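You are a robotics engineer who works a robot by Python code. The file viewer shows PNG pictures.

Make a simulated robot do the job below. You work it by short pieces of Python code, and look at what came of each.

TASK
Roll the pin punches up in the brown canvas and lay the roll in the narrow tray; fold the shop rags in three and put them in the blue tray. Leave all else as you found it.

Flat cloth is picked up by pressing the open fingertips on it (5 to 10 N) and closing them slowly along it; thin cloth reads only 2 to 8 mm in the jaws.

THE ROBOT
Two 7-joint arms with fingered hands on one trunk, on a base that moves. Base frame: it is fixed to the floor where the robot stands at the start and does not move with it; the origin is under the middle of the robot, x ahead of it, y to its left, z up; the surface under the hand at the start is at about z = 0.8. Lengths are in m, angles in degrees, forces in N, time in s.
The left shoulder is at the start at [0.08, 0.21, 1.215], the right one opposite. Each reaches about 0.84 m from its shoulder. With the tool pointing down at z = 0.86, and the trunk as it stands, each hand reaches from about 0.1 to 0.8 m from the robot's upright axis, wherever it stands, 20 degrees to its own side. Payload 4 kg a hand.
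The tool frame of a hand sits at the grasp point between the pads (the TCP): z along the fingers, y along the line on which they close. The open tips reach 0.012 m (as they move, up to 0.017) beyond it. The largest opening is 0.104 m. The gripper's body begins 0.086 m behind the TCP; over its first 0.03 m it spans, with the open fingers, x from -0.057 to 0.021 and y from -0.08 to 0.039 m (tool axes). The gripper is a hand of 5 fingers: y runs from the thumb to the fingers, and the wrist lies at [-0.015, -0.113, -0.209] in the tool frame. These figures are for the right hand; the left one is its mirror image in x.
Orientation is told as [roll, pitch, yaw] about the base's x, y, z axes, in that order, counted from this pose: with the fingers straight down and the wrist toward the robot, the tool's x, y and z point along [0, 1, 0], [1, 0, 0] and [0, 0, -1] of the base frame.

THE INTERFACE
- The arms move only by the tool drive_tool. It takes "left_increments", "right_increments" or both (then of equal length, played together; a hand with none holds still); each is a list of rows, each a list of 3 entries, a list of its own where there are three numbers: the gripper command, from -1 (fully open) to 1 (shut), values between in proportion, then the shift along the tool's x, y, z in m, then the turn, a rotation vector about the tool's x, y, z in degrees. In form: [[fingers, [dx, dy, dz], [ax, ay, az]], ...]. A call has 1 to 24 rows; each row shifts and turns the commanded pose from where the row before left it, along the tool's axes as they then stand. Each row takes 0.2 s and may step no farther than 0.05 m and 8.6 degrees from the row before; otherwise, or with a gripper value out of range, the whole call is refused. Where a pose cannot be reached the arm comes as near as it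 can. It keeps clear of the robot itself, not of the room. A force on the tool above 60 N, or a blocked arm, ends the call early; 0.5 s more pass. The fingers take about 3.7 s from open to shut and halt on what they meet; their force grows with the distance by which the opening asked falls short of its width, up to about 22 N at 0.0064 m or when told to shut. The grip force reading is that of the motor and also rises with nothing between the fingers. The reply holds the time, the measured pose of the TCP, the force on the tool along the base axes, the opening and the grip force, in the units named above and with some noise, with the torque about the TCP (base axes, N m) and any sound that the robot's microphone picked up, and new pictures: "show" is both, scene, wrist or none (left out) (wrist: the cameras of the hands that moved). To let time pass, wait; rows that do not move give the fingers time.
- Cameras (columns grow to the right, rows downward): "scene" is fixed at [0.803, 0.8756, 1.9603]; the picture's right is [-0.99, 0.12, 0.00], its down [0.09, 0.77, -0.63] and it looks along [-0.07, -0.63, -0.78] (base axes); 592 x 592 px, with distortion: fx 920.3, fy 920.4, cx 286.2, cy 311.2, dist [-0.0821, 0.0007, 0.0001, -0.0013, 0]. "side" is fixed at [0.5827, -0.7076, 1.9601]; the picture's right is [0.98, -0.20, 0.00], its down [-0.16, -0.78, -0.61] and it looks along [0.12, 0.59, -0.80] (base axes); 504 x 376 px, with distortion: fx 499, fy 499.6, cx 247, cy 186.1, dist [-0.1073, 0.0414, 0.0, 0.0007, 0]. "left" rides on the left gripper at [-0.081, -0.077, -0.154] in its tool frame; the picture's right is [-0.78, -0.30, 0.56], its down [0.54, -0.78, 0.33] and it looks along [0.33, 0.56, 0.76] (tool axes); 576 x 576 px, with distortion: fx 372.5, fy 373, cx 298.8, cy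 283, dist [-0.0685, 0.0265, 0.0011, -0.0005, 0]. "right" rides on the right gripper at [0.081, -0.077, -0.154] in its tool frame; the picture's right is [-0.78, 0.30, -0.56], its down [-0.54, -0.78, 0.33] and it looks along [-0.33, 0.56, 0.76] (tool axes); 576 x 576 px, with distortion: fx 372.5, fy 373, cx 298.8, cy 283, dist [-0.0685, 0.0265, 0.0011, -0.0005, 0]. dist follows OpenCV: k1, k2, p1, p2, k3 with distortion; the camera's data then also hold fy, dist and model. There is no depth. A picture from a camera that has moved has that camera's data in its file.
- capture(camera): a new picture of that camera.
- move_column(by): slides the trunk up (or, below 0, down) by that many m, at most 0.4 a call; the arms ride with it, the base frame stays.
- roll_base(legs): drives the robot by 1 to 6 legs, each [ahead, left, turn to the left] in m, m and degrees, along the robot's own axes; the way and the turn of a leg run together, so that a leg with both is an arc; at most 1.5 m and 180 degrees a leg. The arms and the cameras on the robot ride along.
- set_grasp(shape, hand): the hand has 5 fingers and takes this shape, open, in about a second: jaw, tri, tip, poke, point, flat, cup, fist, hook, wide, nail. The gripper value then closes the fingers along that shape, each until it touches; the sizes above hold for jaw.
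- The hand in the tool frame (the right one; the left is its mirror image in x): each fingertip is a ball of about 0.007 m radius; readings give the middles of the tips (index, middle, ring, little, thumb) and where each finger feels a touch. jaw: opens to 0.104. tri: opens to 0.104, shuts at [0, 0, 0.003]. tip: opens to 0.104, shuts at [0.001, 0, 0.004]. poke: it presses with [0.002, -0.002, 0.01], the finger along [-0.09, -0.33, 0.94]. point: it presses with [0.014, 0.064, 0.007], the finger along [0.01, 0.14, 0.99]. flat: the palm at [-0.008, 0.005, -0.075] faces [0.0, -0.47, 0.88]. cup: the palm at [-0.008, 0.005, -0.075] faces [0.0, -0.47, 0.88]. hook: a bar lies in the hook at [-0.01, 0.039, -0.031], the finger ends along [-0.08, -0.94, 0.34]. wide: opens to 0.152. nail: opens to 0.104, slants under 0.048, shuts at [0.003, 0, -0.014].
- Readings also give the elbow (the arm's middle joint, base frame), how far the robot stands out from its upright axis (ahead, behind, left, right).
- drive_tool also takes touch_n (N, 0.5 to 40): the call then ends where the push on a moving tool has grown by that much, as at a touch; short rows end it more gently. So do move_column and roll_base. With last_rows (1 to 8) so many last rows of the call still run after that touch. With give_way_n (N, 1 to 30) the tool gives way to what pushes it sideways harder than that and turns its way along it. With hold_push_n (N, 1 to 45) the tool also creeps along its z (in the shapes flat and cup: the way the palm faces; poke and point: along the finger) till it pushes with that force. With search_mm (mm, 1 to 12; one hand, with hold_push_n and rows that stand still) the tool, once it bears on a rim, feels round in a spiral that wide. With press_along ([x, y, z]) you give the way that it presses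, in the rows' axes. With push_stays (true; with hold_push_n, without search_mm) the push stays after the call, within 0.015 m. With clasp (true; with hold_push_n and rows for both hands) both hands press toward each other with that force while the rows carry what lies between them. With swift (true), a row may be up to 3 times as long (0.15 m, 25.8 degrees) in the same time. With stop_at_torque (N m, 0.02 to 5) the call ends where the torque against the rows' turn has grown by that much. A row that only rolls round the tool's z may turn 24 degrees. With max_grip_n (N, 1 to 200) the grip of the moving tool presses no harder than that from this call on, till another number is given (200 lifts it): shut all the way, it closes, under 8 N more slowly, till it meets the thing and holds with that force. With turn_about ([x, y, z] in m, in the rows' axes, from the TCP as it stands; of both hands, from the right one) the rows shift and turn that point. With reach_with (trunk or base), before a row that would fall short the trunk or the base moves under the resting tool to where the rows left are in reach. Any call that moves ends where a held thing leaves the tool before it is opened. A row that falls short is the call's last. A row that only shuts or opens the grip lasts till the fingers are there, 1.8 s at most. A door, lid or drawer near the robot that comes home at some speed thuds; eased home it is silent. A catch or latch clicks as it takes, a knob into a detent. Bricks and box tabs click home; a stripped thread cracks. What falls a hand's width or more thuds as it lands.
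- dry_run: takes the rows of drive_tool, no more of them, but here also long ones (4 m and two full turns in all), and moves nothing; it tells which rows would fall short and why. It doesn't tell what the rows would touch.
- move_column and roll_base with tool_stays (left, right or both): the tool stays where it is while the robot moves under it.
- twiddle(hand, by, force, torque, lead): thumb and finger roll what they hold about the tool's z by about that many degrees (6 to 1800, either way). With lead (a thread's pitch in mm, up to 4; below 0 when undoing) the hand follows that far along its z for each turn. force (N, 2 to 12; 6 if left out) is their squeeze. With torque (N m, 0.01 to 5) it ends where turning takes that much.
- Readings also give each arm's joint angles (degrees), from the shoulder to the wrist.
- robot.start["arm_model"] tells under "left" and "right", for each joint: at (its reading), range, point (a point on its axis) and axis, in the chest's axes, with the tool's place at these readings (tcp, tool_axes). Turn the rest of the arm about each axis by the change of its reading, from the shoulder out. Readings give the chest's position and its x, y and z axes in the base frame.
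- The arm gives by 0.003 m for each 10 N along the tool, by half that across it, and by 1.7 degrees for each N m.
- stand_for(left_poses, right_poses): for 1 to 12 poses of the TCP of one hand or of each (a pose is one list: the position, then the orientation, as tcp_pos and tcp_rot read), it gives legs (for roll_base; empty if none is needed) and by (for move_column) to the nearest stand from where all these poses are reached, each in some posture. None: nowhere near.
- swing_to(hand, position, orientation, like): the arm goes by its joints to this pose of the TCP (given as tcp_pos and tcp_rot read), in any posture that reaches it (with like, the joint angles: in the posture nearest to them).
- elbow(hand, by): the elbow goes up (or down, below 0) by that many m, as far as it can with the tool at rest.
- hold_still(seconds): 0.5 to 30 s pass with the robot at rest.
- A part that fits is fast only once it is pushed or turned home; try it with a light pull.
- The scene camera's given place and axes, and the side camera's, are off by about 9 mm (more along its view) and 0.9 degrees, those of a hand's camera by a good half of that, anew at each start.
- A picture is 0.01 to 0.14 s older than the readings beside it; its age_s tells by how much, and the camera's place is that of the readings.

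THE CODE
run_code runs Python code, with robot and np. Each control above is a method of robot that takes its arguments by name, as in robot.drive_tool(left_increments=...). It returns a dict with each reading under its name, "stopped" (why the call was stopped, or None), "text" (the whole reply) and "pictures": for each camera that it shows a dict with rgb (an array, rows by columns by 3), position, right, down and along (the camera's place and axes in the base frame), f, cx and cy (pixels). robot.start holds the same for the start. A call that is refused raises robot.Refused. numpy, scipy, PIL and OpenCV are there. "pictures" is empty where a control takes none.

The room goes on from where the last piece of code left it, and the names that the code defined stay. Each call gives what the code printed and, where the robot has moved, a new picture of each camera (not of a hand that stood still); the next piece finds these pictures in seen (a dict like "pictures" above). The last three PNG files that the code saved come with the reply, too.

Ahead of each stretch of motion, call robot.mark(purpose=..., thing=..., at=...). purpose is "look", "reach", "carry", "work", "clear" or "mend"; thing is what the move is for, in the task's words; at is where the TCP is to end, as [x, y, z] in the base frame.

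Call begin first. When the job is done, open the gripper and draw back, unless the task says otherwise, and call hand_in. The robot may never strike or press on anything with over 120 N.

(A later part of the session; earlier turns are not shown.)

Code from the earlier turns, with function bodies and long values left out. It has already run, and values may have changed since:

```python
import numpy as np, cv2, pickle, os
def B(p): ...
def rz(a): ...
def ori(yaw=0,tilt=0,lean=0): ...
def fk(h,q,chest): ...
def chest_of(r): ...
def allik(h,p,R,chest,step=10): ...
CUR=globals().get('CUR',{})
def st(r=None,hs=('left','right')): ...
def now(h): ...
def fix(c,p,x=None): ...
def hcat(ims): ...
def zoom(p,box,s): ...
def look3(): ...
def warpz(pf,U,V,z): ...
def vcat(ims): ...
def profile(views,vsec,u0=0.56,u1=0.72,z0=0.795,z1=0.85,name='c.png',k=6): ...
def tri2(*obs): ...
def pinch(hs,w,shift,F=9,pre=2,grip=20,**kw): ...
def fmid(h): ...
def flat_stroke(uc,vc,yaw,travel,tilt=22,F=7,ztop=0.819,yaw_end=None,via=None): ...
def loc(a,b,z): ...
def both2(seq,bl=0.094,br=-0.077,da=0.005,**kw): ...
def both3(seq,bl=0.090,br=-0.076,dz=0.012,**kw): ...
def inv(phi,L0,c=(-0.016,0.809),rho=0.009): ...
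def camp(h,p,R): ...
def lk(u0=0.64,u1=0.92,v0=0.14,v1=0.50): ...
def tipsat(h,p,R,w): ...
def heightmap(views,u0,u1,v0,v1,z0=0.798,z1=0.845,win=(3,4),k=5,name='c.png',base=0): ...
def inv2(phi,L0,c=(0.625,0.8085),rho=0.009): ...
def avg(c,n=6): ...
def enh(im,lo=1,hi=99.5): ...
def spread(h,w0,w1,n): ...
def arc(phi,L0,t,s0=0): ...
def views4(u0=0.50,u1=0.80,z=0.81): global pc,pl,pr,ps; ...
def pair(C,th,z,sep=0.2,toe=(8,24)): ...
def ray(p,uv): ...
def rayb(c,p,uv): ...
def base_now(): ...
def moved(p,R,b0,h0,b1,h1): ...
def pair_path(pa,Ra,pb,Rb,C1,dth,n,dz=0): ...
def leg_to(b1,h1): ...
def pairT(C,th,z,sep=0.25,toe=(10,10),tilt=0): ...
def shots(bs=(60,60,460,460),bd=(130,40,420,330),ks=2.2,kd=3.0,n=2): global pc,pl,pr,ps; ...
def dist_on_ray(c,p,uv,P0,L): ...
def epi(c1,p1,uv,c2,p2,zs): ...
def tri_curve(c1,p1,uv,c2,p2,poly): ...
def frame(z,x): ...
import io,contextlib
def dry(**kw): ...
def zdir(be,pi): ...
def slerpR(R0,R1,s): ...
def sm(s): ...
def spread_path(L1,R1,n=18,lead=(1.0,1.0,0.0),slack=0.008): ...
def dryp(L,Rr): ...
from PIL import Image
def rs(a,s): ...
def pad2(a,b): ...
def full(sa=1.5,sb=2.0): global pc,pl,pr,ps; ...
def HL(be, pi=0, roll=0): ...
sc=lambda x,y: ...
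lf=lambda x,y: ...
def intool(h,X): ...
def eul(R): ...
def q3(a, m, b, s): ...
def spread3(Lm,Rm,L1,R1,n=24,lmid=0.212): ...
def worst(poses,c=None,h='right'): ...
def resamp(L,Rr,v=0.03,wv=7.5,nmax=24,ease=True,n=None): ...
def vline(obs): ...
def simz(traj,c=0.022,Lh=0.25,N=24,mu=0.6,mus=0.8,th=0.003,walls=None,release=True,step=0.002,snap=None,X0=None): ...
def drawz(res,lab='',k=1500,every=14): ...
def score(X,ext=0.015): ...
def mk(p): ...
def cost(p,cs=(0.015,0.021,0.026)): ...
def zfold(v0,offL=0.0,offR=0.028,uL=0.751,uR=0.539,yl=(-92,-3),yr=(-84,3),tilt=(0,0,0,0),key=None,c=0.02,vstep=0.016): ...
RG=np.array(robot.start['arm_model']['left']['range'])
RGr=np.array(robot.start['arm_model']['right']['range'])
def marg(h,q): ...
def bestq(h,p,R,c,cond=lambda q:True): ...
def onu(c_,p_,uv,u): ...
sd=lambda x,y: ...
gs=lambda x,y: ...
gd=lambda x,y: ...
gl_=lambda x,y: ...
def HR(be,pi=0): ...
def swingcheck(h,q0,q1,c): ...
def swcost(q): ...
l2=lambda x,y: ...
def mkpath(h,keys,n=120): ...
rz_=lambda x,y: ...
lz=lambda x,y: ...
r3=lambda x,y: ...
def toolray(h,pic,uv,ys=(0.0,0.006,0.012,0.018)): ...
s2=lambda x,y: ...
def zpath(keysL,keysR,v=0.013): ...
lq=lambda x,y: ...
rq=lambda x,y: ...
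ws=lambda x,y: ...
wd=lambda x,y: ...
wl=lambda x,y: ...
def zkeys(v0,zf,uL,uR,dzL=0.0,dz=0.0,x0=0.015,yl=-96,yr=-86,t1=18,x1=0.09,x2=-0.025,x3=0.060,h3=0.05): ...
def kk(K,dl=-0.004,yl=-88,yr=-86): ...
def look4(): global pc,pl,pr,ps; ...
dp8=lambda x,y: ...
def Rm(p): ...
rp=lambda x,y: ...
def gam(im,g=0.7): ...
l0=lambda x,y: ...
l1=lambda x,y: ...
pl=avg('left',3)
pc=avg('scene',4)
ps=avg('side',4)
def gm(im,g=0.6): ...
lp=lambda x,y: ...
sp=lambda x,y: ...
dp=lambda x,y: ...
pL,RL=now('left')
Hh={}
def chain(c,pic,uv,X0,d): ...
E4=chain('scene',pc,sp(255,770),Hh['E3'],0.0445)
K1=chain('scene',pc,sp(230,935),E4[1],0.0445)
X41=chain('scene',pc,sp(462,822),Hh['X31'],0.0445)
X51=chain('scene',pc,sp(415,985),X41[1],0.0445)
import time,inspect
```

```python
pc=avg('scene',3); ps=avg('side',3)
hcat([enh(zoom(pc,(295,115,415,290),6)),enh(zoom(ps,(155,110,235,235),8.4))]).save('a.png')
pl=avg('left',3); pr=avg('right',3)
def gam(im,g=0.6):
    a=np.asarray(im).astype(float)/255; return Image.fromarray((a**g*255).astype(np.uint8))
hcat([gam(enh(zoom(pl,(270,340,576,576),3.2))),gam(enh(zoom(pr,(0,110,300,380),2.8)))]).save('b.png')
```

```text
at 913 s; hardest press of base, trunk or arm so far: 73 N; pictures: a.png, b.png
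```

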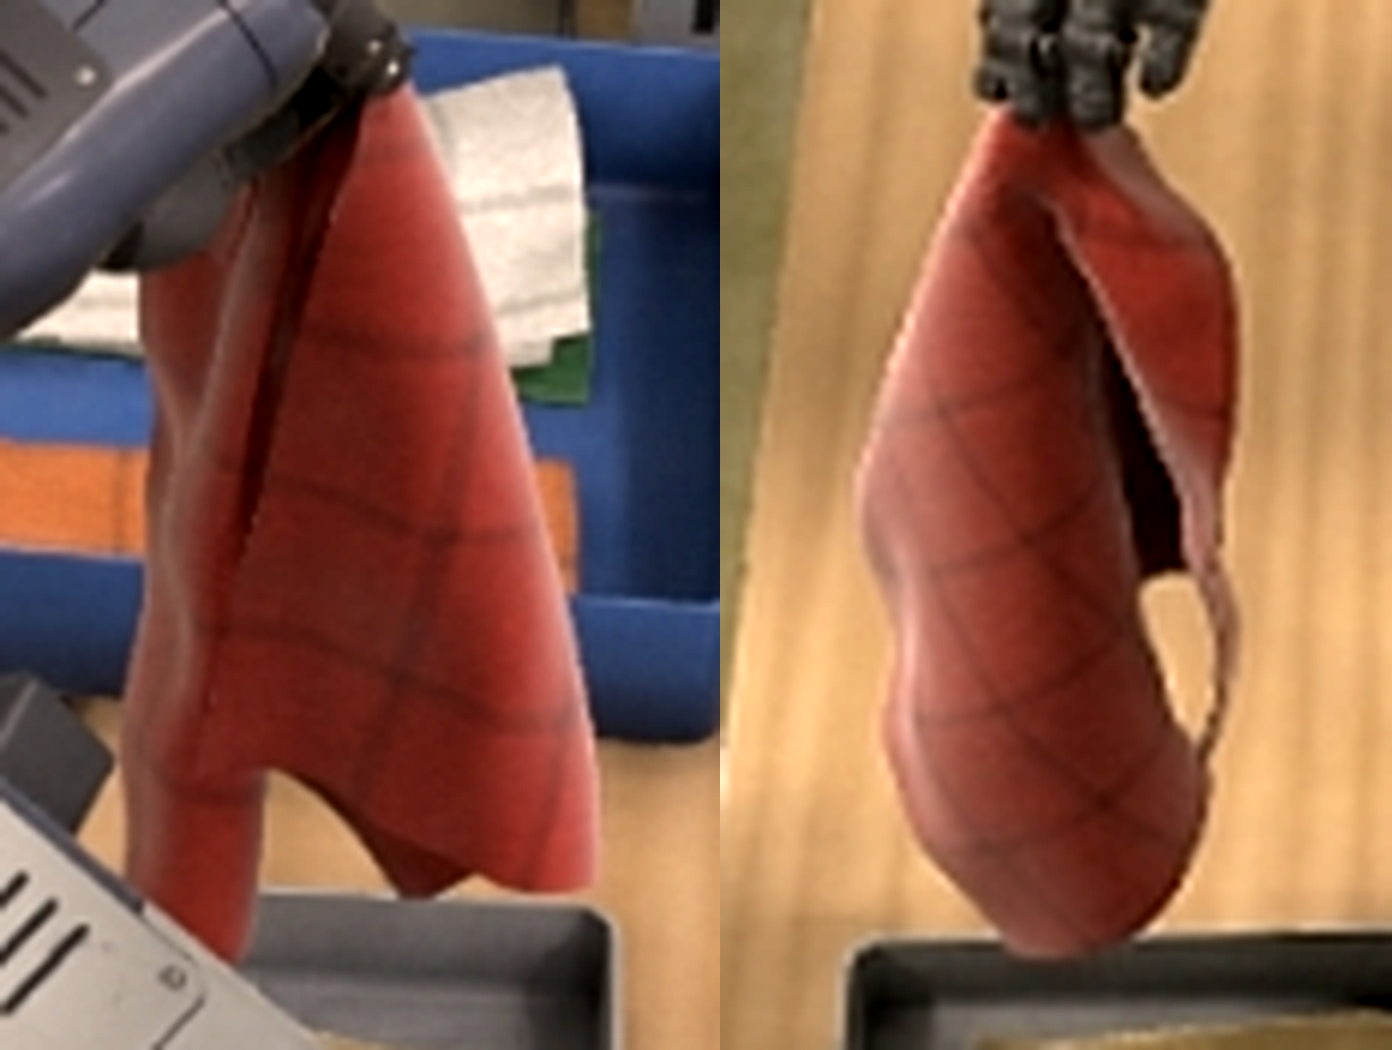

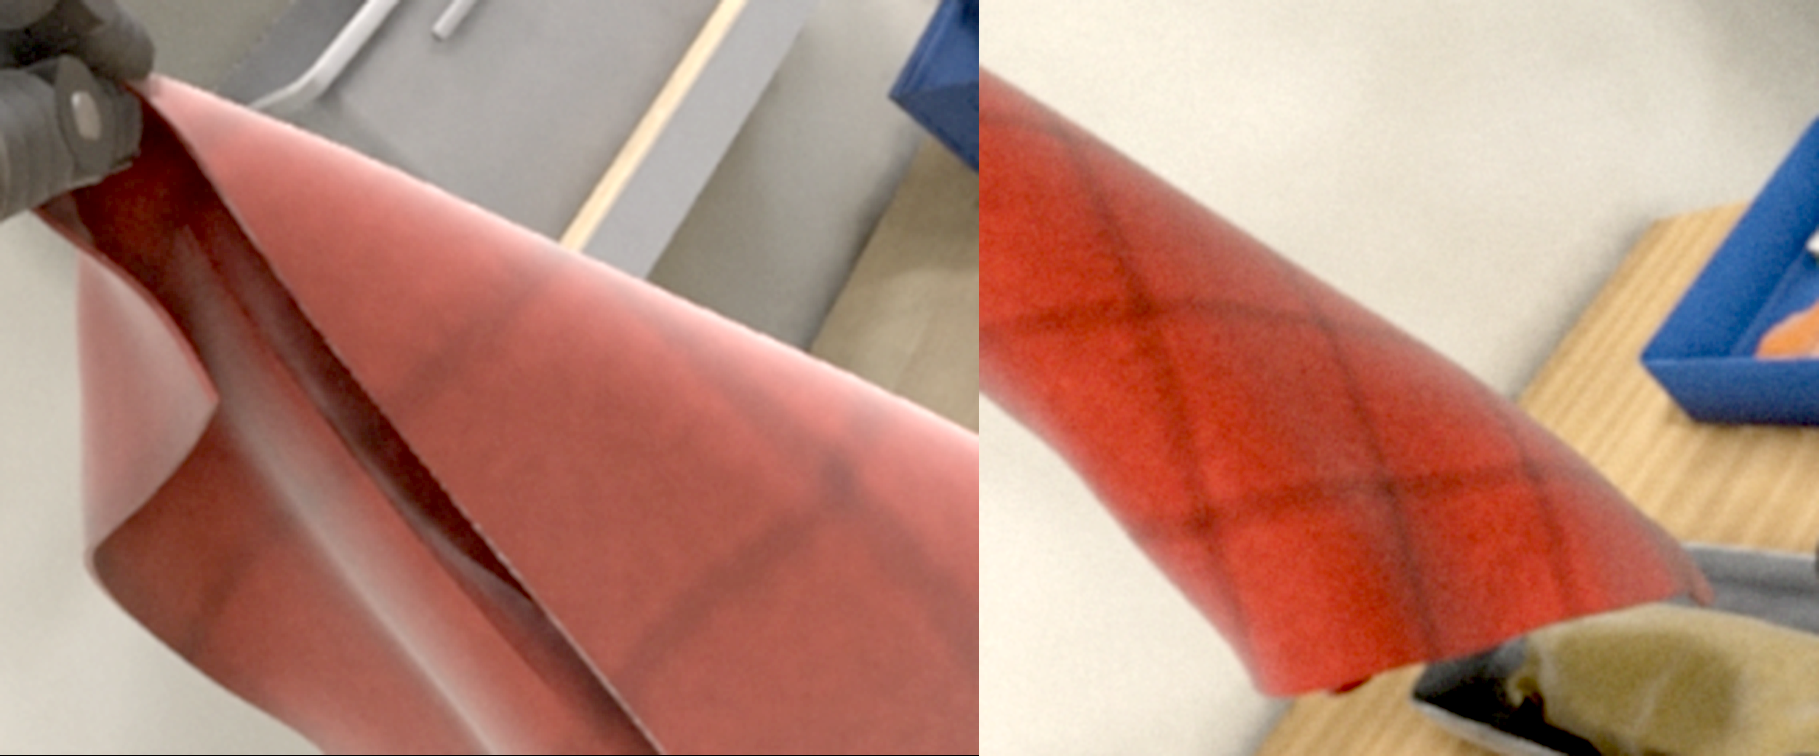

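```python
c=chest_of(CUR); print(c[0].round(3)); print(RG.tolist()); print(RGr.tolist())
pH,RH=now('left'); K1=np.array([0.630,0.157,1.033])
import itertools
t0=time.time(); res=[]
for u,v in [(0.30,-0.08),(0.38,-0.08),(0.46,-0.08),(0.38,0.0),(0.46,0.0),(0.3,-0.15),(0.4,-0.15)]:
  for yaw in (-45,-60,-75):
    row=[]
    for tl,ln in ((55,25),(35,10),(20,0)):
        m,q=bestq('left',np.array([u,v,1.229]),ori(yaw,tl,ln),c); row.append(round(float(m)))
    k=np.array([u,v,1.229])+rz(yaw+152)@(K1-pH); be=yaw-38
    rr=[]
    for db in (0,20):
        Rr_=HR(be+db,10); m2,q2=bestq('right',k-Rr_@np.array([-0.019,0.005,-0.013]),Rr_,c); rr.append(round(float(m2)))
    print((u,v),yaw,'L',row,'R',rr)
print(time.time()-t0)
```

```text
[0.237 0.418 1.39 ]
[[-107.0, 107.0], [-66.0, 124.0], [-147.0, 147.0], [2.0, 147.0], [-164.0, 164.0], [-115.0, 115.0], [-172.0, 172.0]]
[[-107.0, 107.0], [-66.0, 124.0], [-147.0, 147.0], [2.0, 147.0], [-164.0, 164.0], [-115.0, 115.0], [-172.0, 172.0]]
(0.3, -0.08) -45 L [30, 29, 28] R [32, 43]
(0.3, -0.08) -60 L [30, 33, 32] R [26, 31]
(0.3, -0.08) -75 L [37, 34, 34] R [-99, 25]
(0.38, -0.08) -45 L [30, 34, 34] R [29, 40]
(0.38, -0.08) -60 L [35, 35, 34] R [-99, 31]
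(0.38, -0.08) -75 L [42, 28, 27] R [-99, -99]
(0.46, -0.08) -45 L [37, 40, 36] R [-99, 33]
(0.46, -0.08) -60 L [42, 30, 28] R [-99, -99]
(0.46, -0.08) -75 L [33, 21, 23] R [-99, -99]
(0.38, 0.0) -45 L [23, 22, 22] R [24, 35]
(0.38, 0.0) -60 L [34, 26, 20] R [12, 28]
(0.38, 0.0) -75 L [31, 16, 12] R [-99, 20]
(0.46, 0.0) -45 L [27, 24, 20] R [-99, 27]
(0.46, 0.0) -60 L [31, 16, 12] R [-99, 10]
(0.46, 0.0) -75 L [21, 7, 7] R [-99, -99]
(0.3, -0.15) -45 L [28, 37, 38] R [41, 55]
(0.3, -0.15) -60 L [37, 41, 41] R [16, 42]
(0.3, -0.15) -75 L [45, 44, 42] R [-99, 26]
(0.4, -0.15) -45 L [41, 43, 45] R [-99, 41]
(0.4, -0.15) -60 L [44, 45, 46] R [-99, 12]
(0.4, -0.15) -75 L [51, 40, 41] R [-99, -99]
1.7514629364013672
at 913 s; hardest press of base, trunk or arm so far: 73 N; pictures: none, as the robot has not moved
```

```python
PH=np.array([0.36,-0.12,1.229]); EH=(-55,30,5)
k=PH+rz(EH[0]+152)@(K1-pH); print('K1 est',k.round(3))
Rg=HR(-75,10); eR=eul(Rg); print(eR)
pR=k-Rg@np.array([-0.019,0.005,-0.013])-Rg[:,2]*0.10; print(pR.round(3))
Lp=mkpath('left',[([0.54,-0.03,1.235],(-108,42,15)),(PH,EH)])
p0,R0=now('right'); N=len(Lp)
Rp=[(p0+(pR-p0)*sm((i+1)/N),slerpR(R0,Rg,(i+1)/N)) for i in range(N)]
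L_,R_=resamp(Lp,Rp,v=0.025,wv=5.5)
print(dryp(L_,R_)); print(worst(R_).min())
```

```text
K1 est [ 0.338 -0.098  1.033]
[-165.    0.   80.]
[ 0.322 -0.017  1.067]
rows 24 load 1.51
left hand would fall short: row 19, 20, 21, 22, 23, 24 (row 19: joint 1 at its end (1 is at the shoulder); short by 0.014 m and 4.0 degrees; another posture of the arm reaches the last pose; with reac
0.05519035709327416
at 913 s; hardest press of base, trunk or arm so far: 73 N; pictures: scene, side
```

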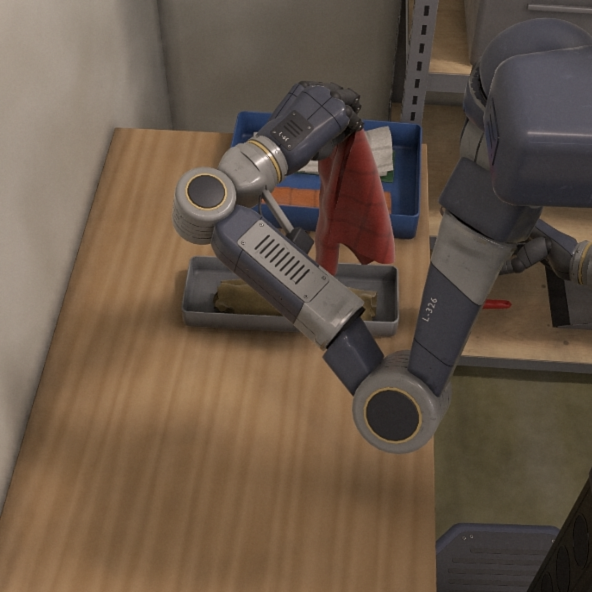

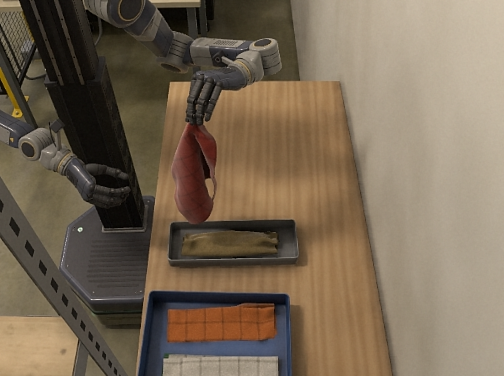

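```python
def plan(PH,EH,be,back=0.10,mid=None):
    PH=np.array(PH); k=PH+rz(EH[0]+152)@(K1-pH); Rg=HR(be,10)
    pR=k-Rg@np.array([-0.019,0.005,-0.013])-Rg[:,2]*back
    Lp=mkpath('left',[mid or ([0.56,-0.04,1.235],((EH[0]-152)/2,(55+EH[1])/2,(25+EH[2])/2)),(PH,EH)])
    p0,R0=now('right'); N=len(Lp)
    Rp=[(p0+(pR-p0)*sm((i+1)/N),slerpR(R0,Rg,(i+1)/N)) for i in range(N)]
    f=io.StringIO()
    with contextlib.redirect_stdout(f): return resamp(Lp,Rp,v=0.025,wv=5.5)
for PH,EH,be in [([0.36,-0.18,1.229],(-55,30,5),-75),([0.40,-0.16,1.229],(-55,30,5),-72),([0.42,-0.16,1.229],(-55,20,0),-72),([0.40,-0.16,1.229],(-62,30,5),-75),([0.38,-0.16,1.26],(-55,25,0),-75),([0.38,-0.16,1.229],(-55,25,-10),-75),([0.38,-0.16,1.229],(-55,30,20),-75)]:
    L_,R_=plan(PH,EH,be); print(PH,EH,dryp(L_,R_)[:230])
for s in allik('left',np.array([0.38,-0.16,1.229]),ori(-55,30,5),c,step=20): 
    q=[x for x in s if np.shape(x)==(7,)][0] if isinstance(s,tuple) else s
    print(np.round(q))
```

```text
[0.36, -0.18, 1.229] (-55, 30, 5) left hand would fall short: row 16, 17 (row 16: the arm would meet the other arm; short by 0.011 m and 2.0 degrees; another posture of the arm reaches the last pose; with reach_with the robot looks fo
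[0.4, -0.16, 1.229] (-55, 30, 5) OK
[0.42, -0.16, 1.229] (-55, 20, 0) left hand would fall short: row 16, 17, 18 (row 16: joint 1 at its end (1 is at the shoulder); short by 0.022 m and 5.0 degrees; another posture of the arm reaches the last pose; with reach_with the r
[0.4, -0.16, 1.229] (-62, 30, 5) OK
[0.38, -0.16, 1.26] (-55, 25, 0) left hand would fall short: row 15, 16, 17, 18, 19 (row 15: the arm would meet the other arm; short by 0.021 m and 4.0 degrees; another posture of the arm reaches the last pose; with reach_with the ro | right hand would fall short
[0.38, -0.16, 1.229] (-55, 25, -10) left hand would fall short: row 16, 18 (row 16: the arm would meet the other arm; short by 0.006 m and 1.0 degrees; another posture of the arm reaches the last pose; with reach_with the robot looks fo
[0.38, -0.16, 1.229] (-55, 30, 20) left hand would fall short: row 16, 17, 18, 19, 20 (row 16: joint 1 at its end (1 is at the shoulder); short by 0.017 m and 3.0 degrees; another posture of the arm reaches the last pose; with reach_wi
[ 15.  15. -51.  99. -70. -46. -24.]
[ 15.  15. -51.  99. 110.  46. 156.]
[ 32.  29. -80.  99. -61. -60. -16.]
[ 32.  29. -80.  99. 119.  60. 164.]
[ 34.  44. -94.  99. -52. -73.  -7.]
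[  31.   59. -105.   99.  -41.  -84.    4.]
[  25.   73. -116.   99.  -28.  -93.   17.]
[  25.   73. -116.   99.  152.   93. -163.]
[  17.   86. -127.   99.  -14.  -98.   31.]
[   6.   97. -140.   99.    1. -100.   46.]
[-65.  94. 136.  99.  63. -58. 107.]
[ -65.   94.  136.   99. -117.   58.  -73.]
[-75.  82. 123.  99.  71. -44. 115.]
[ -75.   82.  123.   99. -109.   44.  -65.]
[-82.  69. 112.  99.  78. -29. 121.]
[ -82.   69.  112.   99. -102.   29.  -59.]
[ 93. -54. -79.  99.  86. -14. 127.]
[ 93. -54. -79.  99. -94.  14. -53.]
[-87.  54. 101.  99.  86. -14. 127.]
[-87.  54. 101.  99. -94.  14. -53.]
[  91.  -39.  -90.   99. -110.   -1.  -24.]
[ 91. -39. -90.  99.  70.   1. 156.]
[ -89.   39.   90.   99. -110.   -1.  -24.]
[-89.  39.  90.  99.  70.   1. 156.]
[  95.  -24. -107.   99.  -85.  -17.  -36.]
[  95.  -24. -107.   99.   95.   17.  144.]
[-85.  24.  73.  99. -85. -17. -36.]
[-85.  24.  73.  99.  95.  17. 144.]
[-54.  12.  30.  99. -77. -32. -31.]
[-54.  12.  30.  99. 103.  32. 149.]
at 913 s; hardest press of base, trunk or arm so far: 73 N; pictures: scene, side
```

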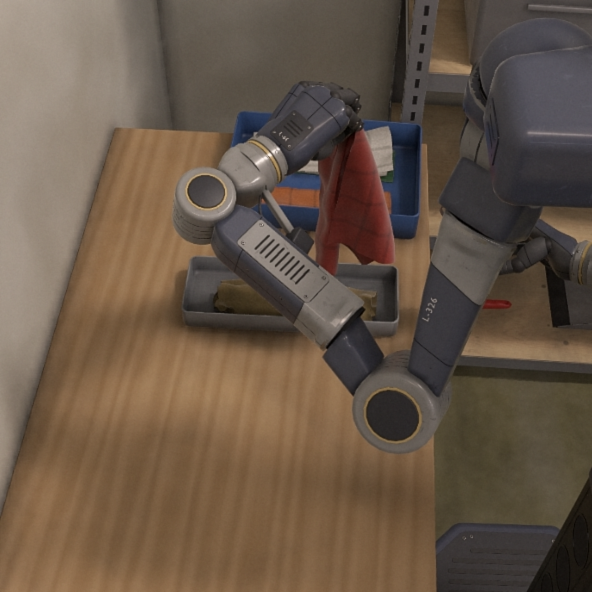

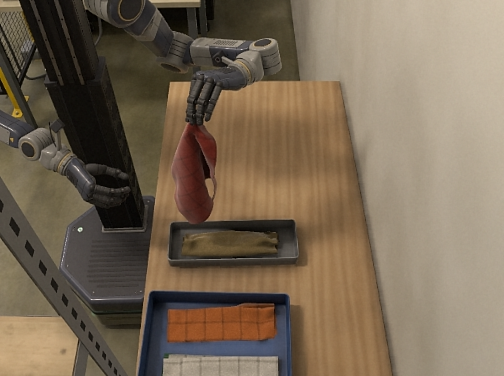

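```python
for PH,EH,be in [([0.40,-0.16,1.229],(-62,30,5),-75),([0.40,-0.16,1.229],(-55,30,5),-72),([0.38,-0.17,1.229],(-66,30,5),-78),([0.36,-0.15,1.229],(-68,30,5),-78)]:
    L_,R_=plan(PH,EH,be); k=np.array(PH)+rz(EH[0]+152)@(K1-pH)
    idx=[1,3,5,7,9,11,12,13,14,15,16,17,18,19,21,23]
    for b2 in (-70,-80,-90,-100):
        Rg=HR(b2,10); pg=k-Rg@np.array([-0.019,0.005,-0.013])
        L2=[L_[i] for i in idx]+[L_[-1]]*3; R2=[R_[i] for i in idx]+[(pg-Rg[:,2]*0.06,Rg),(pg-Rg[:,2]*0.03,Rg),(pg,Rg)]
        print(PH,EH,b2,dryp(L2,R2)[:150], worst(R2).min().round(3))
```

```text
Traceback (most recent call last):
  File "code358", line 6, in <module>
    L2=[L_[i] for i in idx]+[L_[-1]]*3; R2=[R_[i] for i in idx]+[(pg-Rg[:,2]*0.06,Rg),(pg-Rg[:,2]*0.03,Rg),(pg,Rg)]
        ~~^^^
IndexError: list index out of range
at 913 s; hardest press of base, trunk or arm so far: 73 N; pictures: none, as the robot has not moved
```

```python
for PH,EH,be in [([0.40,-0.16,1.229],(-62,30,5),-75),([0.40,-0.16,1.229],(-55,30,5),-72),([0.38,-0.17,1.229],(-66,30,5),-78),([0.36,-0.15,1.229],(-68,30,5),-78)]:
    L_,R_=plan(PH,EH,be); k=np.array(PH)+rz(EH[0]+152)@(K1-pH)
    idx=list(range(len(L_)))[-21:]
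    for b2 in (-70,-80,-90,-100):
        Rg=HR(b2,10); pg=k-Rg@np.array([-0.019,0.005,-0.013])
        L2=[L_[i] for i in idx]+[L_[-1]]*3; R2=[R_[i] for i in idx]+[(pg-Rg[:,2]*0.06,Rg),(pg-Rg[:,2]*0.03,Rg),(pg,Rg)]
        print(len(L_),PH,EH,b2,dryp(L2,R2)[:150], worst(R2).min().round(3))
```

```text
17 [0.4, -0.16, 1.229] (-62, 30, 5) -70 right hand would fall short: row 19, 20 (row 19: the arm would meet the other arm; short by 0.01 m and 0.0 degrees; another posture of the arm reaches 0.094
17 [0.4, -0.16, 1.229] (-62, 30, 5) -80 right hand would fall short: row 19, 20 (row 19: the arm would meet the other arm; short by 0.029 m and 0.0 degrees; the last pose is in reach with th 0.097
17 [0.4, -0.16, 1.229] (-62, 30, 5) -90 right hand would fall short: row 18, 19, 20 (row 18: the arm would meet the other arm; short by 0.018 m and 6.0 degrees; the last pose is in reach wit 0.097
17 [0.4, -0.16, 1.229] (-62, 30, 5) -100 right hand would fall short: row 18, 19, 20 (row 18: the arm would meet the other arm; short by 0.027 m and 14.0 degrees; the last pose is in reach wi 0.097
18 [0.4, -0.16, 1.229] (-55, 30, 5) -70 right hand would fall short: row 20, 21 (row 20: the arm would meet the other arm; short by 0.03 m and 0.0 degrees; another posture of the arm reaches 0.09
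18 [0.4, -0.16, 1.229] (-55, 30, 5) -80 right hand would fall short: row 19, 20, 21 (row 19: the arm would meet the other arm; short by 0.01 m and 2.0 degrees; the last pose is in reach with 0.09
18 [0.4, -0.16, 1.229] (-55, 30, 5) -90 right hand would fall short: row 19, 20, 21 (row 19: the arm would meet the other arm; short by 0.023 m and 9.0 degrees; the last pose is in reach wit 0.09
18 [0.4, -0.16, 1.229] (-55, 30, 5) -100 right hand would fall short: row 19, 20, 21 (row 19: the arm would meet the other arm; short by 0.032 m and 17.0 degrees; the last pose is in reach wi 0.09
18 [0.38, -0.17, 1.229] (-66, 30, 5) -70 right hand would fall short: row 21 (row 21: the arm would meet the other arm; short by 0.03 m and 0.0 degrees; another posture of the arm reaches the 0.084
18 [0.38, -0.17, 1.229] (-66, 30, 5) -80 right hand would fall short: row 20, 21 (row 20: the arm would meet the other arm; short by 0.01 m and 0.0 degrees; the last pose is in reach with the 0.094
18 [0.38, -0.17, 1.229] (-66, 30, 5) -90 right hand would fall short: row 19, 20, 21 (row 19: the arm would meet the other arm; short by 0.017 m and 5.0 degrees; the last pose is in reach wit 0.094
18 [0.38, -0.17, 1.229] (-66, 30, 5) -100 right hand would fall short: row 19, 20, 21 (row 19: the arm would meet the other arm; short by 0.029 m and 13.0 degrees; the last pose is in reach wi 0.094
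18 [0.36, -0.15, 1.229] (-68, 30, 5) -70 right hand would fall short: row 21 (row 21: the arm would meet the other arm; short by 0.01 m and 0.0 degrees; another posture of the arm reaches the 0.078
18 [0.36, -0.15, 1.229] (-68, 30, 5) -80 right hand would fall short: row 21 (row 21: the arm would meet the other arm; short by 0.026 m and 0.0 degrees; another posture of the arm reaches th 0.09
18 [0.36, -0.15, 1.229] (-68, 30, 5) -90 right hand would fall short: row 19, 20, 21 (row 19: the arm would meet the other arm; short by 0.011 m and 3.0 degrees; the last pose is in reach wit 0.09
18 [0.36, -0.15, 1.229] (-68, 30, 5) -100 right hand would fall short: row 19, 20, 21 (row 19: the arm would meet the other arm; short by 0.024 m and 11.0 degrees; the last pose is in reach wi 0.09
at 913 s; hardest press of base, trunk or arm so far: 73 N; pictures: scene, side
```

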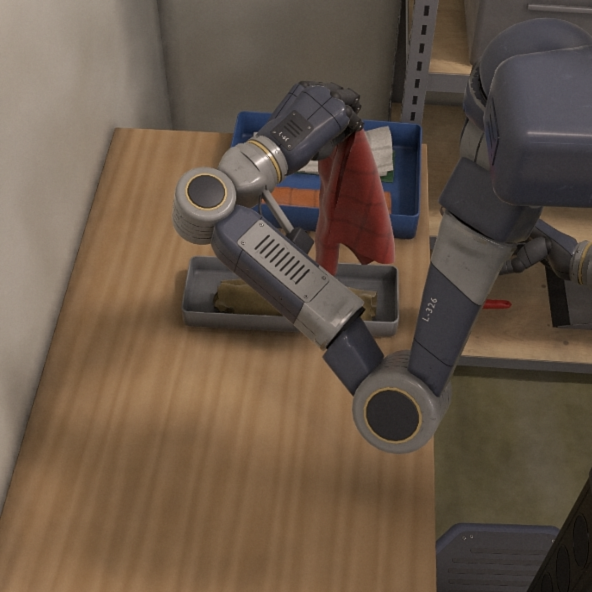

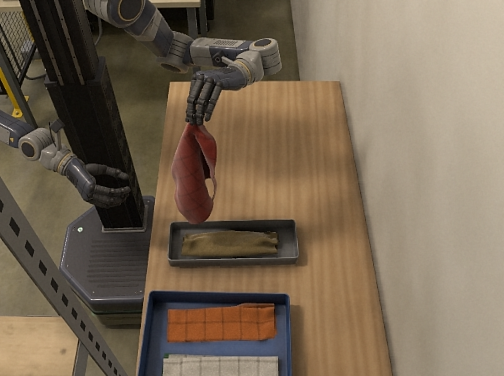

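```python
sol=allik('left',np.array([0.38,-0.17,1.229]),ori(-66,30,5),c,step=15)
print(type(sol[0]), [np.shape(x) for x in sol[0]])
for s in sol:
    print([np.round(x,2).tolist() if np.shape(x)!=(7,) else np.round(x).tolist() for x in s])
for PH,EH,be in [([0.40,-0.16,1.229],(-62,30,5),-75),([0.38,-0.17,1.229],(-66,30,5),-78),([0.36,-0.15,1.229],(-68,30,5),-78)]:
    L_,R_=plan(PH,EH,be); k=np.array(PH)+rz(EH[0]+152)@(K1-pH)
    for b2,pi in ((-80,0),(-80,-15),(-90,-15)):
        Rg=HR(b2,pi); pg=k-Rg@np.array([-0.019,0.005,-0.013])
        L2=L_+[L_[-1]]*3; R2=R_+[(pg-Rg[:,2]*0.06,Rg),(pg-Rg[:,2]*0.03,Rg),(pg,Rg)]
        print(len(L_),PH,EH,b2,pi,dryp(L2,R2)[:150])
```

```text
<class 'tuple'> [(), (7,), (3,)]
[44.17, [37.0, 15.0, -66.0, 103.0, -58.0, -31.0, -29.0], [0.5, 0.3, 1.1]]
[21.0, [37.0, 15.0, -66.0, 103.0, 122.0, 31.0, 151.0], [0.5, 0.3, 1.1]]
[44.17, [46.0, 26.0, -84.0, 103.0, -57.0, -41.0, -18.0], [0.55, 0.27, 1.12]]
[10.27, [46.0, 26.0, -84.0, 103.0, 123.0, 41.0, 162.0], [0.55, 0.27, 1.12]]
[44.17, [46.0, 38.0, -93.0, 103.0, -54.0, -51.0, -9.0], [0.6, 0.23, 1.15]]
[1.05, [46.0, 38.0, -93.0, 103.0, 126.0, 51.0, 171.0], [0.6, 0.23, 1.15]]
[44.17, [44.0, 49.0, -101.0, 103.0, -50.0, -60.0, -0.0], [0.62, 0.2, 1.2]]
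[38.51, [41.0, 61.0, -108.0, 103.0, -44.0, -68.0, 9.0], [0.64, 0.16, 1.25]]
[0.56, [41.0, 61.0, -108.0, 103.0, 136.0, 68.0, -171.0], [0.64, 0.16, 1.25]]
[31.08, [36.0, 72.0, -116.0, 103.0, -38.0, -76.0, 18.0], [0.63, 0.12, 1.3]]
[9.81, [36.0, 72.0, -116.0, 103.0, 142.0, 76.0, -162.0], [0.63, 0.12, 1.3]]
[23.08, [30.0, 82.0, -124.0, 103.0, -30.0, -83.0, 28.0], [0.61, 0.1, 1.36]]
[14.27, [30.0, 82.0, -124.0, 103.0, 150.0, 83.0, -152.0], [0.61, 0.1, 1.36]]
[14.16, [22.0, 91.0, -133.0, 103.0, -22.0, -88.0, 38.0], [0.58, 0.07, 1.41]]
[5.76, [22.0, 91.0, -133.0, 103.0, 158.0, 88.0, -142.0], [0.58, 0.07, 1.41]]
[4.03, [14.0, 99.0, -143.0, 103.0, -12.0, -91.0, 49.0], [0.53, 0.06, 1.45]]
[5.17, [-54.0, 98.0, 142.0, 103.0, 41.0, -73.0, 115.0], [0.2, 0.18, 1.45]]
[5.17, [-54.0, 98.0, 142.0, 103.0, -139.0, 73.0, -65.0], [0.2, 0.18, 1.45]]
[15.16, [-63.0, 90.0, 132.0, 103.0, 47.0, -64.0, 124.0], [0.18, 0.21, 1.4]]
[15.16, [-63.0, 90.0, 132.0, 103.0, -133.0, 64.0, -56.0], [0.18, 0.21, 1.4]]
[23.97, [-70.0, 81.0, 123.0, 103.0, 52.0, -56.0, 133.0], [0.16, 0.25, 1.35]]
[23.97, [-70.0, 81.0, 123.0, 103.0, -128.0, 56.0, -47.0], [0.16, 0.25, 1.35]]
[30.4, [-76.0, 70.0, 115.0, 103.0, 56.0, -46.0, 142.0], [0.17, 0.29, 1.3]]
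[31.21, [-76.0, 70.0, 115.0, 103.0, -124.0, 46.0, -38.0], [0.17, 0.29, 1.3]]
[6.45, [99.0, -60.0, -72.0, 103.0, 58.0, -36.0, 151.0], [0.19, 0.31, 1.24]]
[6.45, [99.0, -60.0, -72.0, 103.0, -122.0, 36.0, -29.0], [0.19, 0.31, 1.24]]
[20.67, [-81.0, 60.0, 108.0, 103.0, 58.0, -36.0, 151.0], [0.19, 0.31, 1.24]]
[26.5, [-81.0, 60.0, 108.0, 103.0, -122.0, 36.0, -29.0], [0.19, 0.31, 1.24]]
[8.48, [96.0, -48.0, -80.0, 103.0, 57.0, -26.0, 164.0], [0.22, 0.34, 1.19]]
[11.03, [96.0, -48.0, -80.0, 103.0, -123.0, 26.0, -16.0], [0.22, 0.34, 1.19]]
[8.48, [-84.0, 48.0, 100.0, 103.0, 57.0, -26.0, 164.0], [0.22, 0.34, 1.19]]
[22.98, [-84.0, 48.0, 100.0, 103.0, -123.0, 26.0, -16.0], [0.22, 0.34, 1.19]]
[12.98, [94.0, -37.0, -88.0, 103.0, -132.0, 17.0, 3.0], [0.27, 0.35, 1.15]]
[21.03, [-86.0, 37.0, 92.0, 103.0, -132.0, 17.0, 3.0], [0.27, 0.35, 1.15]]
[11.91, [95.0, -25.0, -98.0, 103.0, 15.0, -10.0, -134.0], [0.32, 0.35, 1.12]]
[22.1, [-85.0, 25.0, 82.0, 103.0, 15.0, -10.0, -134.0], [0.32, 0.35, 1.12]]
[1.14, [106.0, -14.0, -117.0, 103.0, -35.0, -13.0, -73.0], [0.38, 0.34, 1.1]]
[1.14, [106.0, -14.0, -117.0, 103.0, 145.0, 13.0, 107.0], [0.38, 0.34, 1.1]]
[32.87, [-74.0, 14.0, 63.0, 103.0, -35.0, -13.0, -73.0], [0.38, 0.34, 1.1]]
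[19.13, [-74.0, 14.0, 63.0, 103.0, 145.0, 13.0, 107.0], [0.38, 0.34, 1.1]]
[44.17, [-15.0, 7.0, -6.0, 103.0, -54.0, -21.0, -44.0], [0.44, 0.33, 1.09]]
[36.05, [-15.0, 7.0, -6.0, 103.0, 126.0, 21.0, 136.0], [0.44, 0.33, 1.09]]
17 [0.4, -0.16, 1.229] (-62, 30, 5) -80 0 right hand would fall short: row 19, 20 (row 19: the arm is stretched; short by 0.019 m and 0.0 degrees; the last pose is in reach with the trunk move
17 [0.4, -0.16, 1.229] (-62, 30, 5) -80 -15 right hand would fall short: row 18, 19, 20 (row 18: joint 4 at its end (1 is at the shoulder); short by 0.011 m and 6.0 degrees; the last pose is in 
17 [0.4, -0.16, 1.229] (-62, 30, 5) -90 -15 right hand would fall short: row 18, 19, 20 (row 18: joint 4 at its end (1 is at the shoulder); short by 0.021 m and 13.0 degrees; the last pose is in
18 [0.38, -0.17, 1.229] (-66, 30, 5) -80 0 right hand would fall short: row 20, 21 (row 20: the arm would meet the other arm; short by 0.02 m and 0.0 degrees; the last pose is in reach with the
18 [0.38, -0.17, 1.229] (-66, 30, 5) -80 -15 right hand would fall short: row 19, 20, 21 (row 19: joint 4 at its end (1 is at the shoulder); short by 0.01 m and 5.0 degrees; the last pose is in r
18 [0.38, -0.17, 1.229] (-66, 30, 5) -90 -15 right hand would fall short: row 19, 20, 21 (row 19: joint 4 at its end (1 is at the shoulder); short by 0.02 m and 12.0 degrees; the last pose is in 
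18 [0.36, -0.15, 1.229] (-68, 30, 5) -80 0 right hand would fall short: row 21 (row 21: the arm would meet the other arm; short by 0.026 m and 0.0 degrees; the last pose is in reach with the tr
18 [0.36, -0.15, 1.229] (-68, 30, 5) -80 -15 right hand would fall short: row 20, 21 (row 20: joint 4 at its end (1 is at the shoulder); short by 0.031 m and 0.0 degrees; the last pose is in reac
18 [0.36, -0.15, 1.229] (-68, 30, 5) -90 -15 right hand would fall short: row 19, 20, 21 (row 19: joint 4 at its end (1 is at the shoulder); short by 0.013 m and 7.0 degrees; the last pose is in
at 913 s; hardest press of base, trunk or arm so far: 73 N; pictures: scene, side
```

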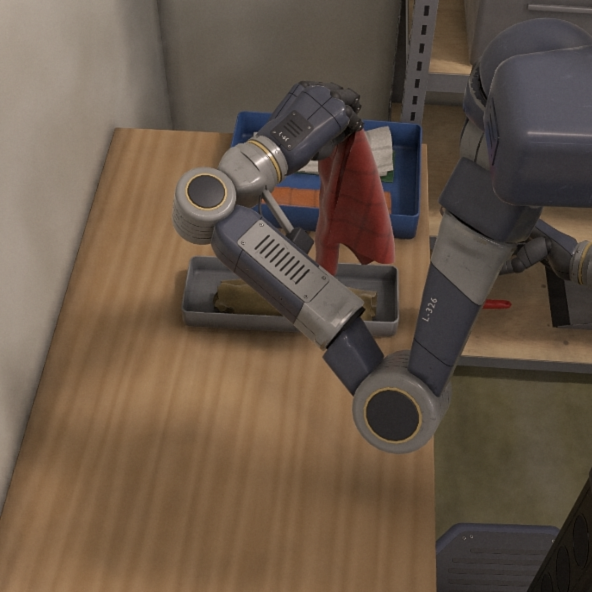

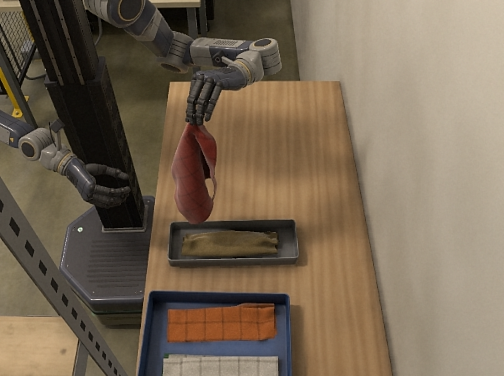

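```python
import types
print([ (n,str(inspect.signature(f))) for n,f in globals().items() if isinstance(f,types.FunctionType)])
print(CUR.keys())
```

```text
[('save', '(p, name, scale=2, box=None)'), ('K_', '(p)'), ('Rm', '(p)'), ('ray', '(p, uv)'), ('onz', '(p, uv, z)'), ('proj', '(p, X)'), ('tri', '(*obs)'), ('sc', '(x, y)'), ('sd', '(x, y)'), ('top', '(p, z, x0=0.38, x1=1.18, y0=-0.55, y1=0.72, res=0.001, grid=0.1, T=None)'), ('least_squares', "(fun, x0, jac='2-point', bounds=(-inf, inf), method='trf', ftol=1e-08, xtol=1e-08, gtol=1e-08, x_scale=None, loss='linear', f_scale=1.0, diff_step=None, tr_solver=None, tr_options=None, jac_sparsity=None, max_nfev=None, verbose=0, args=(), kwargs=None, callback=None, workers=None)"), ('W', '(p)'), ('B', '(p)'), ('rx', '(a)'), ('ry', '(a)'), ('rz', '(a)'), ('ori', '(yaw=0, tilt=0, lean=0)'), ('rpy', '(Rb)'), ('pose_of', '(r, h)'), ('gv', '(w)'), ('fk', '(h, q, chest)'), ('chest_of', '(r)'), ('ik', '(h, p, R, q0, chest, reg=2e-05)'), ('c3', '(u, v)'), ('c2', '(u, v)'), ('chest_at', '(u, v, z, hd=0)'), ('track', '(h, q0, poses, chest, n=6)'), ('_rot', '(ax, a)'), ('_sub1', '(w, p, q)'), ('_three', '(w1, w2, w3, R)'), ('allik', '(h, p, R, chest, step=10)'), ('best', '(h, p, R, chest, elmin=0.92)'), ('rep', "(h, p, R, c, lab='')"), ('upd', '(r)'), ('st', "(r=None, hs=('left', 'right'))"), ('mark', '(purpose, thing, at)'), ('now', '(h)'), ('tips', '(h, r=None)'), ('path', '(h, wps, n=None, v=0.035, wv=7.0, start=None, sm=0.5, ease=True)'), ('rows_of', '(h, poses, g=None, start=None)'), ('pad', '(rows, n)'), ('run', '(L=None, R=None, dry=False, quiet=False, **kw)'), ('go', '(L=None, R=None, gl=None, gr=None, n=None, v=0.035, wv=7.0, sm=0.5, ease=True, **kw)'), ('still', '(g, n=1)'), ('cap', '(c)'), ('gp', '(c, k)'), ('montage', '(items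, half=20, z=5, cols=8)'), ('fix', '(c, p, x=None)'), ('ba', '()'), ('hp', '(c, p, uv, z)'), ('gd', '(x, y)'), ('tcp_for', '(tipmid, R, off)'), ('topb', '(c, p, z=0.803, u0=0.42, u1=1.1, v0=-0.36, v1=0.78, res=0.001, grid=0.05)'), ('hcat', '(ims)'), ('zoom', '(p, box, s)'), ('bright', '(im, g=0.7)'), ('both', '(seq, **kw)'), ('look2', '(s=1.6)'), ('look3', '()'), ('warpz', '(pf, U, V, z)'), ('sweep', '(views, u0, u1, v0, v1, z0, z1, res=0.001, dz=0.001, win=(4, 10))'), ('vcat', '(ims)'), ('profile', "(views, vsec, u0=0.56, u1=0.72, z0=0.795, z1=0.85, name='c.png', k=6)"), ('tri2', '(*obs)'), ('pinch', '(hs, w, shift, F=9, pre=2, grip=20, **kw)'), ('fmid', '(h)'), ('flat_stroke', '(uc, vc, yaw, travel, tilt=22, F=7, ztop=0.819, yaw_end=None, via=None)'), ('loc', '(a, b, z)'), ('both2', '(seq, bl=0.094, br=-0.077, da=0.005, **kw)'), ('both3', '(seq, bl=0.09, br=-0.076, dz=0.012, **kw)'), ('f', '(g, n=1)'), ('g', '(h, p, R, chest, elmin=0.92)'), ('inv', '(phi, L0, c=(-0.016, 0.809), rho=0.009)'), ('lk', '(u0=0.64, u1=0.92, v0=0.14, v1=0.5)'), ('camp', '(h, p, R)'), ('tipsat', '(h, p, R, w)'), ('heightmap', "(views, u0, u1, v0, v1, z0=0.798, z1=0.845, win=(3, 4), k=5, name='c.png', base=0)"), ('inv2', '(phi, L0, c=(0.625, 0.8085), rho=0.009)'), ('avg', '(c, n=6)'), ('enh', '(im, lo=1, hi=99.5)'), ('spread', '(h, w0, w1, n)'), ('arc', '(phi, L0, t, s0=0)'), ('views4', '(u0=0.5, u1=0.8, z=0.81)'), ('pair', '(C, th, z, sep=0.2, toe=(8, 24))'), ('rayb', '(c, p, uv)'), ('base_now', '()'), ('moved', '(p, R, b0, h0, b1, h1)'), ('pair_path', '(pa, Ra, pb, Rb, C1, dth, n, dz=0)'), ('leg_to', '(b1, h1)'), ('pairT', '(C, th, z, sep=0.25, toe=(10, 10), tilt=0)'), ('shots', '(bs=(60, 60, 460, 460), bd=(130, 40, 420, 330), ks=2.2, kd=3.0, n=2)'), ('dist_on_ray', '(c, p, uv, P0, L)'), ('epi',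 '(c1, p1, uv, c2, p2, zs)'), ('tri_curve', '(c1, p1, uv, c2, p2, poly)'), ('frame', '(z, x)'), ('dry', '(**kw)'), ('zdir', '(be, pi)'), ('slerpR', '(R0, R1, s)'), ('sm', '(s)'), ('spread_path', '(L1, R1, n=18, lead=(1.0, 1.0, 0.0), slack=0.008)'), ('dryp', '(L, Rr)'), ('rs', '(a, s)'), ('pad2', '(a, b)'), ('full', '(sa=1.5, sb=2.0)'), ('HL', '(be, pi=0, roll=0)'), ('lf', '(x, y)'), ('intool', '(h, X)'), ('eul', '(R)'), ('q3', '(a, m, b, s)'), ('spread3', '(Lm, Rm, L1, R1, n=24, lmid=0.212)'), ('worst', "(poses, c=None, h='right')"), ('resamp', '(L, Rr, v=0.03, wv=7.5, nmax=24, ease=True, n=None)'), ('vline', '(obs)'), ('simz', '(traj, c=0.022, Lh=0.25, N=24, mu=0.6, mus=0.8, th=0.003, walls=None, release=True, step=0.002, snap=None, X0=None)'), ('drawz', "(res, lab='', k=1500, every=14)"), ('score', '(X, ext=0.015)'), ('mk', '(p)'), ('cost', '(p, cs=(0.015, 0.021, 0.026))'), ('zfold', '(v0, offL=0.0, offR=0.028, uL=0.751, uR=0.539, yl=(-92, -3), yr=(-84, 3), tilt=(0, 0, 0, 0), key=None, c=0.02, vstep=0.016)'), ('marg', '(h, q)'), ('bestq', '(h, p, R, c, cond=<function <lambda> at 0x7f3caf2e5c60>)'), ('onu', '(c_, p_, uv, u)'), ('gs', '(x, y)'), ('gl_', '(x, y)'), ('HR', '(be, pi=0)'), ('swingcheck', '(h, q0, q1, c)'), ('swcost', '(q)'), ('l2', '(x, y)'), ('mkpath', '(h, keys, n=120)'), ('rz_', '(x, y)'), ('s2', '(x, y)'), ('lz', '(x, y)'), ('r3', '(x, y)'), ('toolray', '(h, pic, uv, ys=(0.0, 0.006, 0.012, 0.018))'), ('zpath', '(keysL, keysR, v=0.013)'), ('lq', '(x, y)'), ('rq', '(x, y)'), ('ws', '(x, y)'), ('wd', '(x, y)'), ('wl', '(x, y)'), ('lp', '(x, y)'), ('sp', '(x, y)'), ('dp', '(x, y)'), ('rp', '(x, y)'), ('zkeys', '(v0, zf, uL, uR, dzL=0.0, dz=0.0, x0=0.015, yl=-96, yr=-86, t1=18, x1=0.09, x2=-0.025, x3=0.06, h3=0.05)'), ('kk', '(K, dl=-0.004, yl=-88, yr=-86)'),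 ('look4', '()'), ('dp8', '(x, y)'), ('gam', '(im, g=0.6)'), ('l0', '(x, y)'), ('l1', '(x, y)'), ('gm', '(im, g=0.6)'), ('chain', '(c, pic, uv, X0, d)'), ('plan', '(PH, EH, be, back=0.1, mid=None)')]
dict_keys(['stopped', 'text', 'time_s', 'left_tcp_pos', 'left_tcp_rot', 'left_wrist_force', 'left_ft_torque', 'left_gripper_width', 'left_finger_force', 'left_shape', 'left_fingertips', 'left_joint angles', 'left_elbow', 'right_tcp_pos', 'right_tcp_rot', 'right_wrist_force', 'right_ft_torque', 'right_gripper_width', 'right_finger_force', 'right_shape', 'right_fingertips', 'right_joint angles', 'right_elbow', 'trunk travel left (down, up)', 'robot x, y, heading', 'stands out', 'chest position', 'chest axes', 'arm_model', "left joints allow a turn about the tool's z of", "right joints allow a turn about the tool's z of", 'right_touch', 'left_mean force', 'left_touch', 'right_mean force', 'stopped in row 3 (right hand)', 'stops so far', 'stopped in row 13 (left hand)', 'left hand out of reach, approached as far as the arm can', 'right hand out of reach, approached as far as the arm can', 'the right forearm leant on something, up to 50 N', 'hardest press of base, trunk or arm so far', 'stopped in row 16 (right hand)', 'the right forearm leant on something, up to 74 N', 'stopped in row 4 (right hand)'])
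at 913 s; hardest press of base, trunk or arm so far: 73 N; pictures: none, as the robot has not moved
```

```python
q0=np.array(CUR['left_joint angles'],float); c=chest_of(CUR)
print([np.shape(x) for x in fk('left',q0,c)])
def trace(q1,n=8):
    for s in np.linspace(0,1,n+1):
        o=fk('left',q0+(np.array(q1)-q0)*s,c); print('  ',round(s,2),o[0].round(3),eul(o[1]).round(0),np.round(o[2],2) if len(o)>2 and np.shape(o[2])==(3,) else '')
PH=np.array([0.35,-0.12,1.229]); EH=(-58,30,5)
sol=[s for s in allik('left',PH,ori(*EH),c,step=10) if s[2][0]>0.48 and s[0]>15 and s[1][4]<0]
for s in sol: print(round(s[0]),np.round(s[1]),s[2].round(2))
trace(sol[1][1]); print(); trace(sol[4][1])
```

```text
[(3,), (3, 3), (7, 3)]
42 [ 24.  11. -65. 105. -72. -49. -24.] [0.48 0.31 1.09]
42 [ 33.  18. -80. 105. -68. -57. -21.] [0.51 0.28 1.1 ]
42 [ 35.  26. -88. 105. -64. -64. -17.] [0.54 0.25 1.12]
42 [ 35.  34. -94. 105. -59. -71. -13.] [0.56 0.22 1.14]
37 [ 33.  42. -99. 105. -55. -78.  -8.] [0.58 0.19 1.17]
31 [  31.   50. -104.  105.  -49.  -84.   -3.] [0.59 0.16 1.2 ]
25 [  29.   57. -108.  105.  -43.  -90.    2.] [0.59 0.13 1.23]
20 [  25.   65. -113.  105.  -37.  -95.    8.] [0.59 0.11 1.27]
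16 [  22.   72. -117.  105.  -30.  -99.   15.] [0.57 0.08 1.31]
   0.0 [0.605 0.14  1.231] [-103.  -14.  -64.] 
   0.12 [0.548 0.112 1.102] [-109.  -37.  -76.] 
   0.25 [0.477 0.102 1.008] [-117.  -56.  -83.] 
   0.38 [0.423 0.088 0.952] [-109.  -70.  -70.] 
   0.5 [0.401 0.053 0.932] [-66. -70. -21.] 
   0.62 [ 0.405 -0.006  0.954] [-46. -52.   2.] 
   0.75 [ 0.415 -0.073  1.022] [-45. -27.   6.] 
   0.88 [ 0.402 -0.119  1.125] [-49.   1.   5.] 
   1.0 [ 0.35  -0.12   1.229] [-58.  30.   5.] 

   0.0 [0.605 0.14  1.231] [-103.  -14.  -64.] 
   0.12 [0.518 0.108 1.112] [-116.  -34.  -81.] 
   0.25 [0.417 0.087 1.043] [-132.  -48.  -92.] 
   0.38 [0.342 0.064 1.011] [-138.  -62.  -90.] 
   0.5 [0.312 0.025 1.004] [-105.  -71.  -50.] 
   0.62 [ 0.321 -0.031  1.025] [-61. -57.  -4.] 
   0.75 [ 0.349 -0.091  1.082] [-51. -30.   5.] 
   0.88 [ 0.365 -0.126  1.162] [-51.   1.   5.] 
   1.0 [ 0.35  -0.12   1.229] [-58.  30.   5.]
at 913 s; hardest press of base, trunk or arm so far: 73 N; pictures: none, as the robot has not moved
```

```python
print(q0, CUR['right_joint angles'])
print(fk('left',q0,c)[1].round(2)); print(now('left')[1].round(2))
qr=np.array(CUR['right_joint angles'],float); print(fk('right',qr,c)[1].round(2)); print(now('right')[1].round(2))
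for s in allik('left',*now('left'),c,step=10):
    if np.linalg.norm(s[2]-[0.54,0.48,1.14])<0.04: print(np.round(s[1]),s[2].round(2))
print(robot.start['arm_model']['left'])
print(CUR['arm_model'] if 'arm_model' in CUR else None)
```

```text
[-43.  -34.  107.2 100.8 131.1 -96.2 -84.9] [-83.0, -13.8, 19.7, 92.7, -18.5, -7.7, 100.2]
[[ 0.74 -0.51 -0.45]
 [-0.63 -0.27 -0.73]
 [ 0.24  0.82 -0.52]]
[[ 0.28 -0.81 -0.51]
 [ 0.53  0.58 -0.62]
 [ 0.8  -0.1   0.59]]
[[ 0.37  0.17  0.91]
 [ 0.07 -0.98  0.16]
 [ 0.93  0.   -0.37]]
[[-0.76 -0.34  0.56]
 [-0.51 -0.23 -0.83]
 [ 0.41 -0.91  0.01]]
{'at': [76.48, 56.93, -36.63, 87.03, 55.81, -95.59, -19.17], 'range': [[-107.0, 107.0], [-66.0, 124.0], [-147.0, 147.0], [2.0, 147.0], [-164.0, 164.0], [-115.0, 115.0], [-172.0, 172.0]], 'point': [[0.0776, 0.2081, 0.0706], [0.0777, 0.2082, 0.0006], [0.0954, 0.2816, -0.0484], [0.1232, 0.4471, -0.1761], [0.1862, 0.4625, -0.1026], [0.3271, 0.5293, 0.029], [0.3693, 0.5293, -0.0269]], 'axis': [[-0.0019, -0.0015, 1.0], [0.9723, -0.2337, 0.0015], [-0.1969, -0.8156, 0.5441], [0.7051, -0.5034, -0.4995], [-0.6905, -0.3271, -0.6451], [0.2628, -0.9444, 0.1976], [-0.6035, -0.0011, 0.7974]], 'slides': [False, False, False, False, False, False, False], 'tcp': [0.441, 0.5145, -0.18], 'tool_axes': [[-0.0009, 1.0, 0.0007], [1.0, 0.0009, 0.0021], [0.0021, 0.0007, -1.0]]}
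{'left': {'at': [76.48, 56.93, -36.63, 87.03, 55.81, -95.59, -19.17], 'range': [[-107.0, 107.0], [-66.0, 124.0], [-147.0, 147.0], [2.0, 147.0], [-164.0, 164.0], [-115.0, 115.0], [-172.0, 172.0]], 'point': [[0.0776, 0.2081, 0.0706], [0.0777, 0.2082, 0.0006], [0.0954, 0.2816, -0.0484], [0.1232, 0.4471, -0.1761], [0.1862, 0.4625, -0.1026], [0.3271, 0.5293, 0.029], [0.3693, 0.5293, -0.0269]], 'axis': [[-0.0019, -0.0015, 1.0], [0.9723, -0.2337, 0.0015], [-0.1969, -0.8156, 0.5441], [0.7051, -0.5034, -0.4995], [-0.6905, -0.3271, -0.6451], [0.2628, -0.9444, 0.1976], [-0.6035, -0.0011, 0.7974]], 'slides': [False, False, False, False, False, False, False], 'tcp': [0.441, 0.5145, -0.18], 'tool_axes': [[-0.0009, 1.0, 0.0007], [1.0, 0.0009, 0.0021], [0.0021, 0.0007, -1.0]]}, 'right': {'at': [-63.46, 42.43, 77.57, 129.18, -26.92, -97.72, -37.96], 'range': [[-107.0, 107.0], [-66.0, 124.0], [-147.0, 147.0], [2.0, 147.0], [-164.0, 164.0], [-115.0, 115.0], [-172.0, 172.0]], 'point': [[0.0776, -0.2119, 0.0699], [0.0777, -0.2118, -0.0001], [0.105, -0.1574, -0.0664], [0.1497, -0.0245, -0.224], [0.185, -0.0888, -0.1588], [0.2953, -0.2133, -0.0407], [0.3376, -0.2133, -0.0965]], 'axis': [[0.0019, 0.0015, -1.0], [0.8946, -0.4468, 0.001], [0.3029, 0.6047, -0.7366], [-0.1283, -0.74, -0.6602], [0.5408, -0.6103, 0.5789], [-0.4908, -0.7878, -0.3721], [0.6044, -0.0002, -0.7967]], 'slides': [False, False, False, False, False, False, False], 'tcp': [0.4094, -0.1983, -0.2496], 'tool_axes': [[0.0009, 1.0, 0.0004], [1.0, -0.0009, 0.0032], [0.0032, 0.0004, -1.0]]}}
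at 913 s; hardest press of base, trunk or arm so far: 73 N; pictures: none, as the robot has not moved
```

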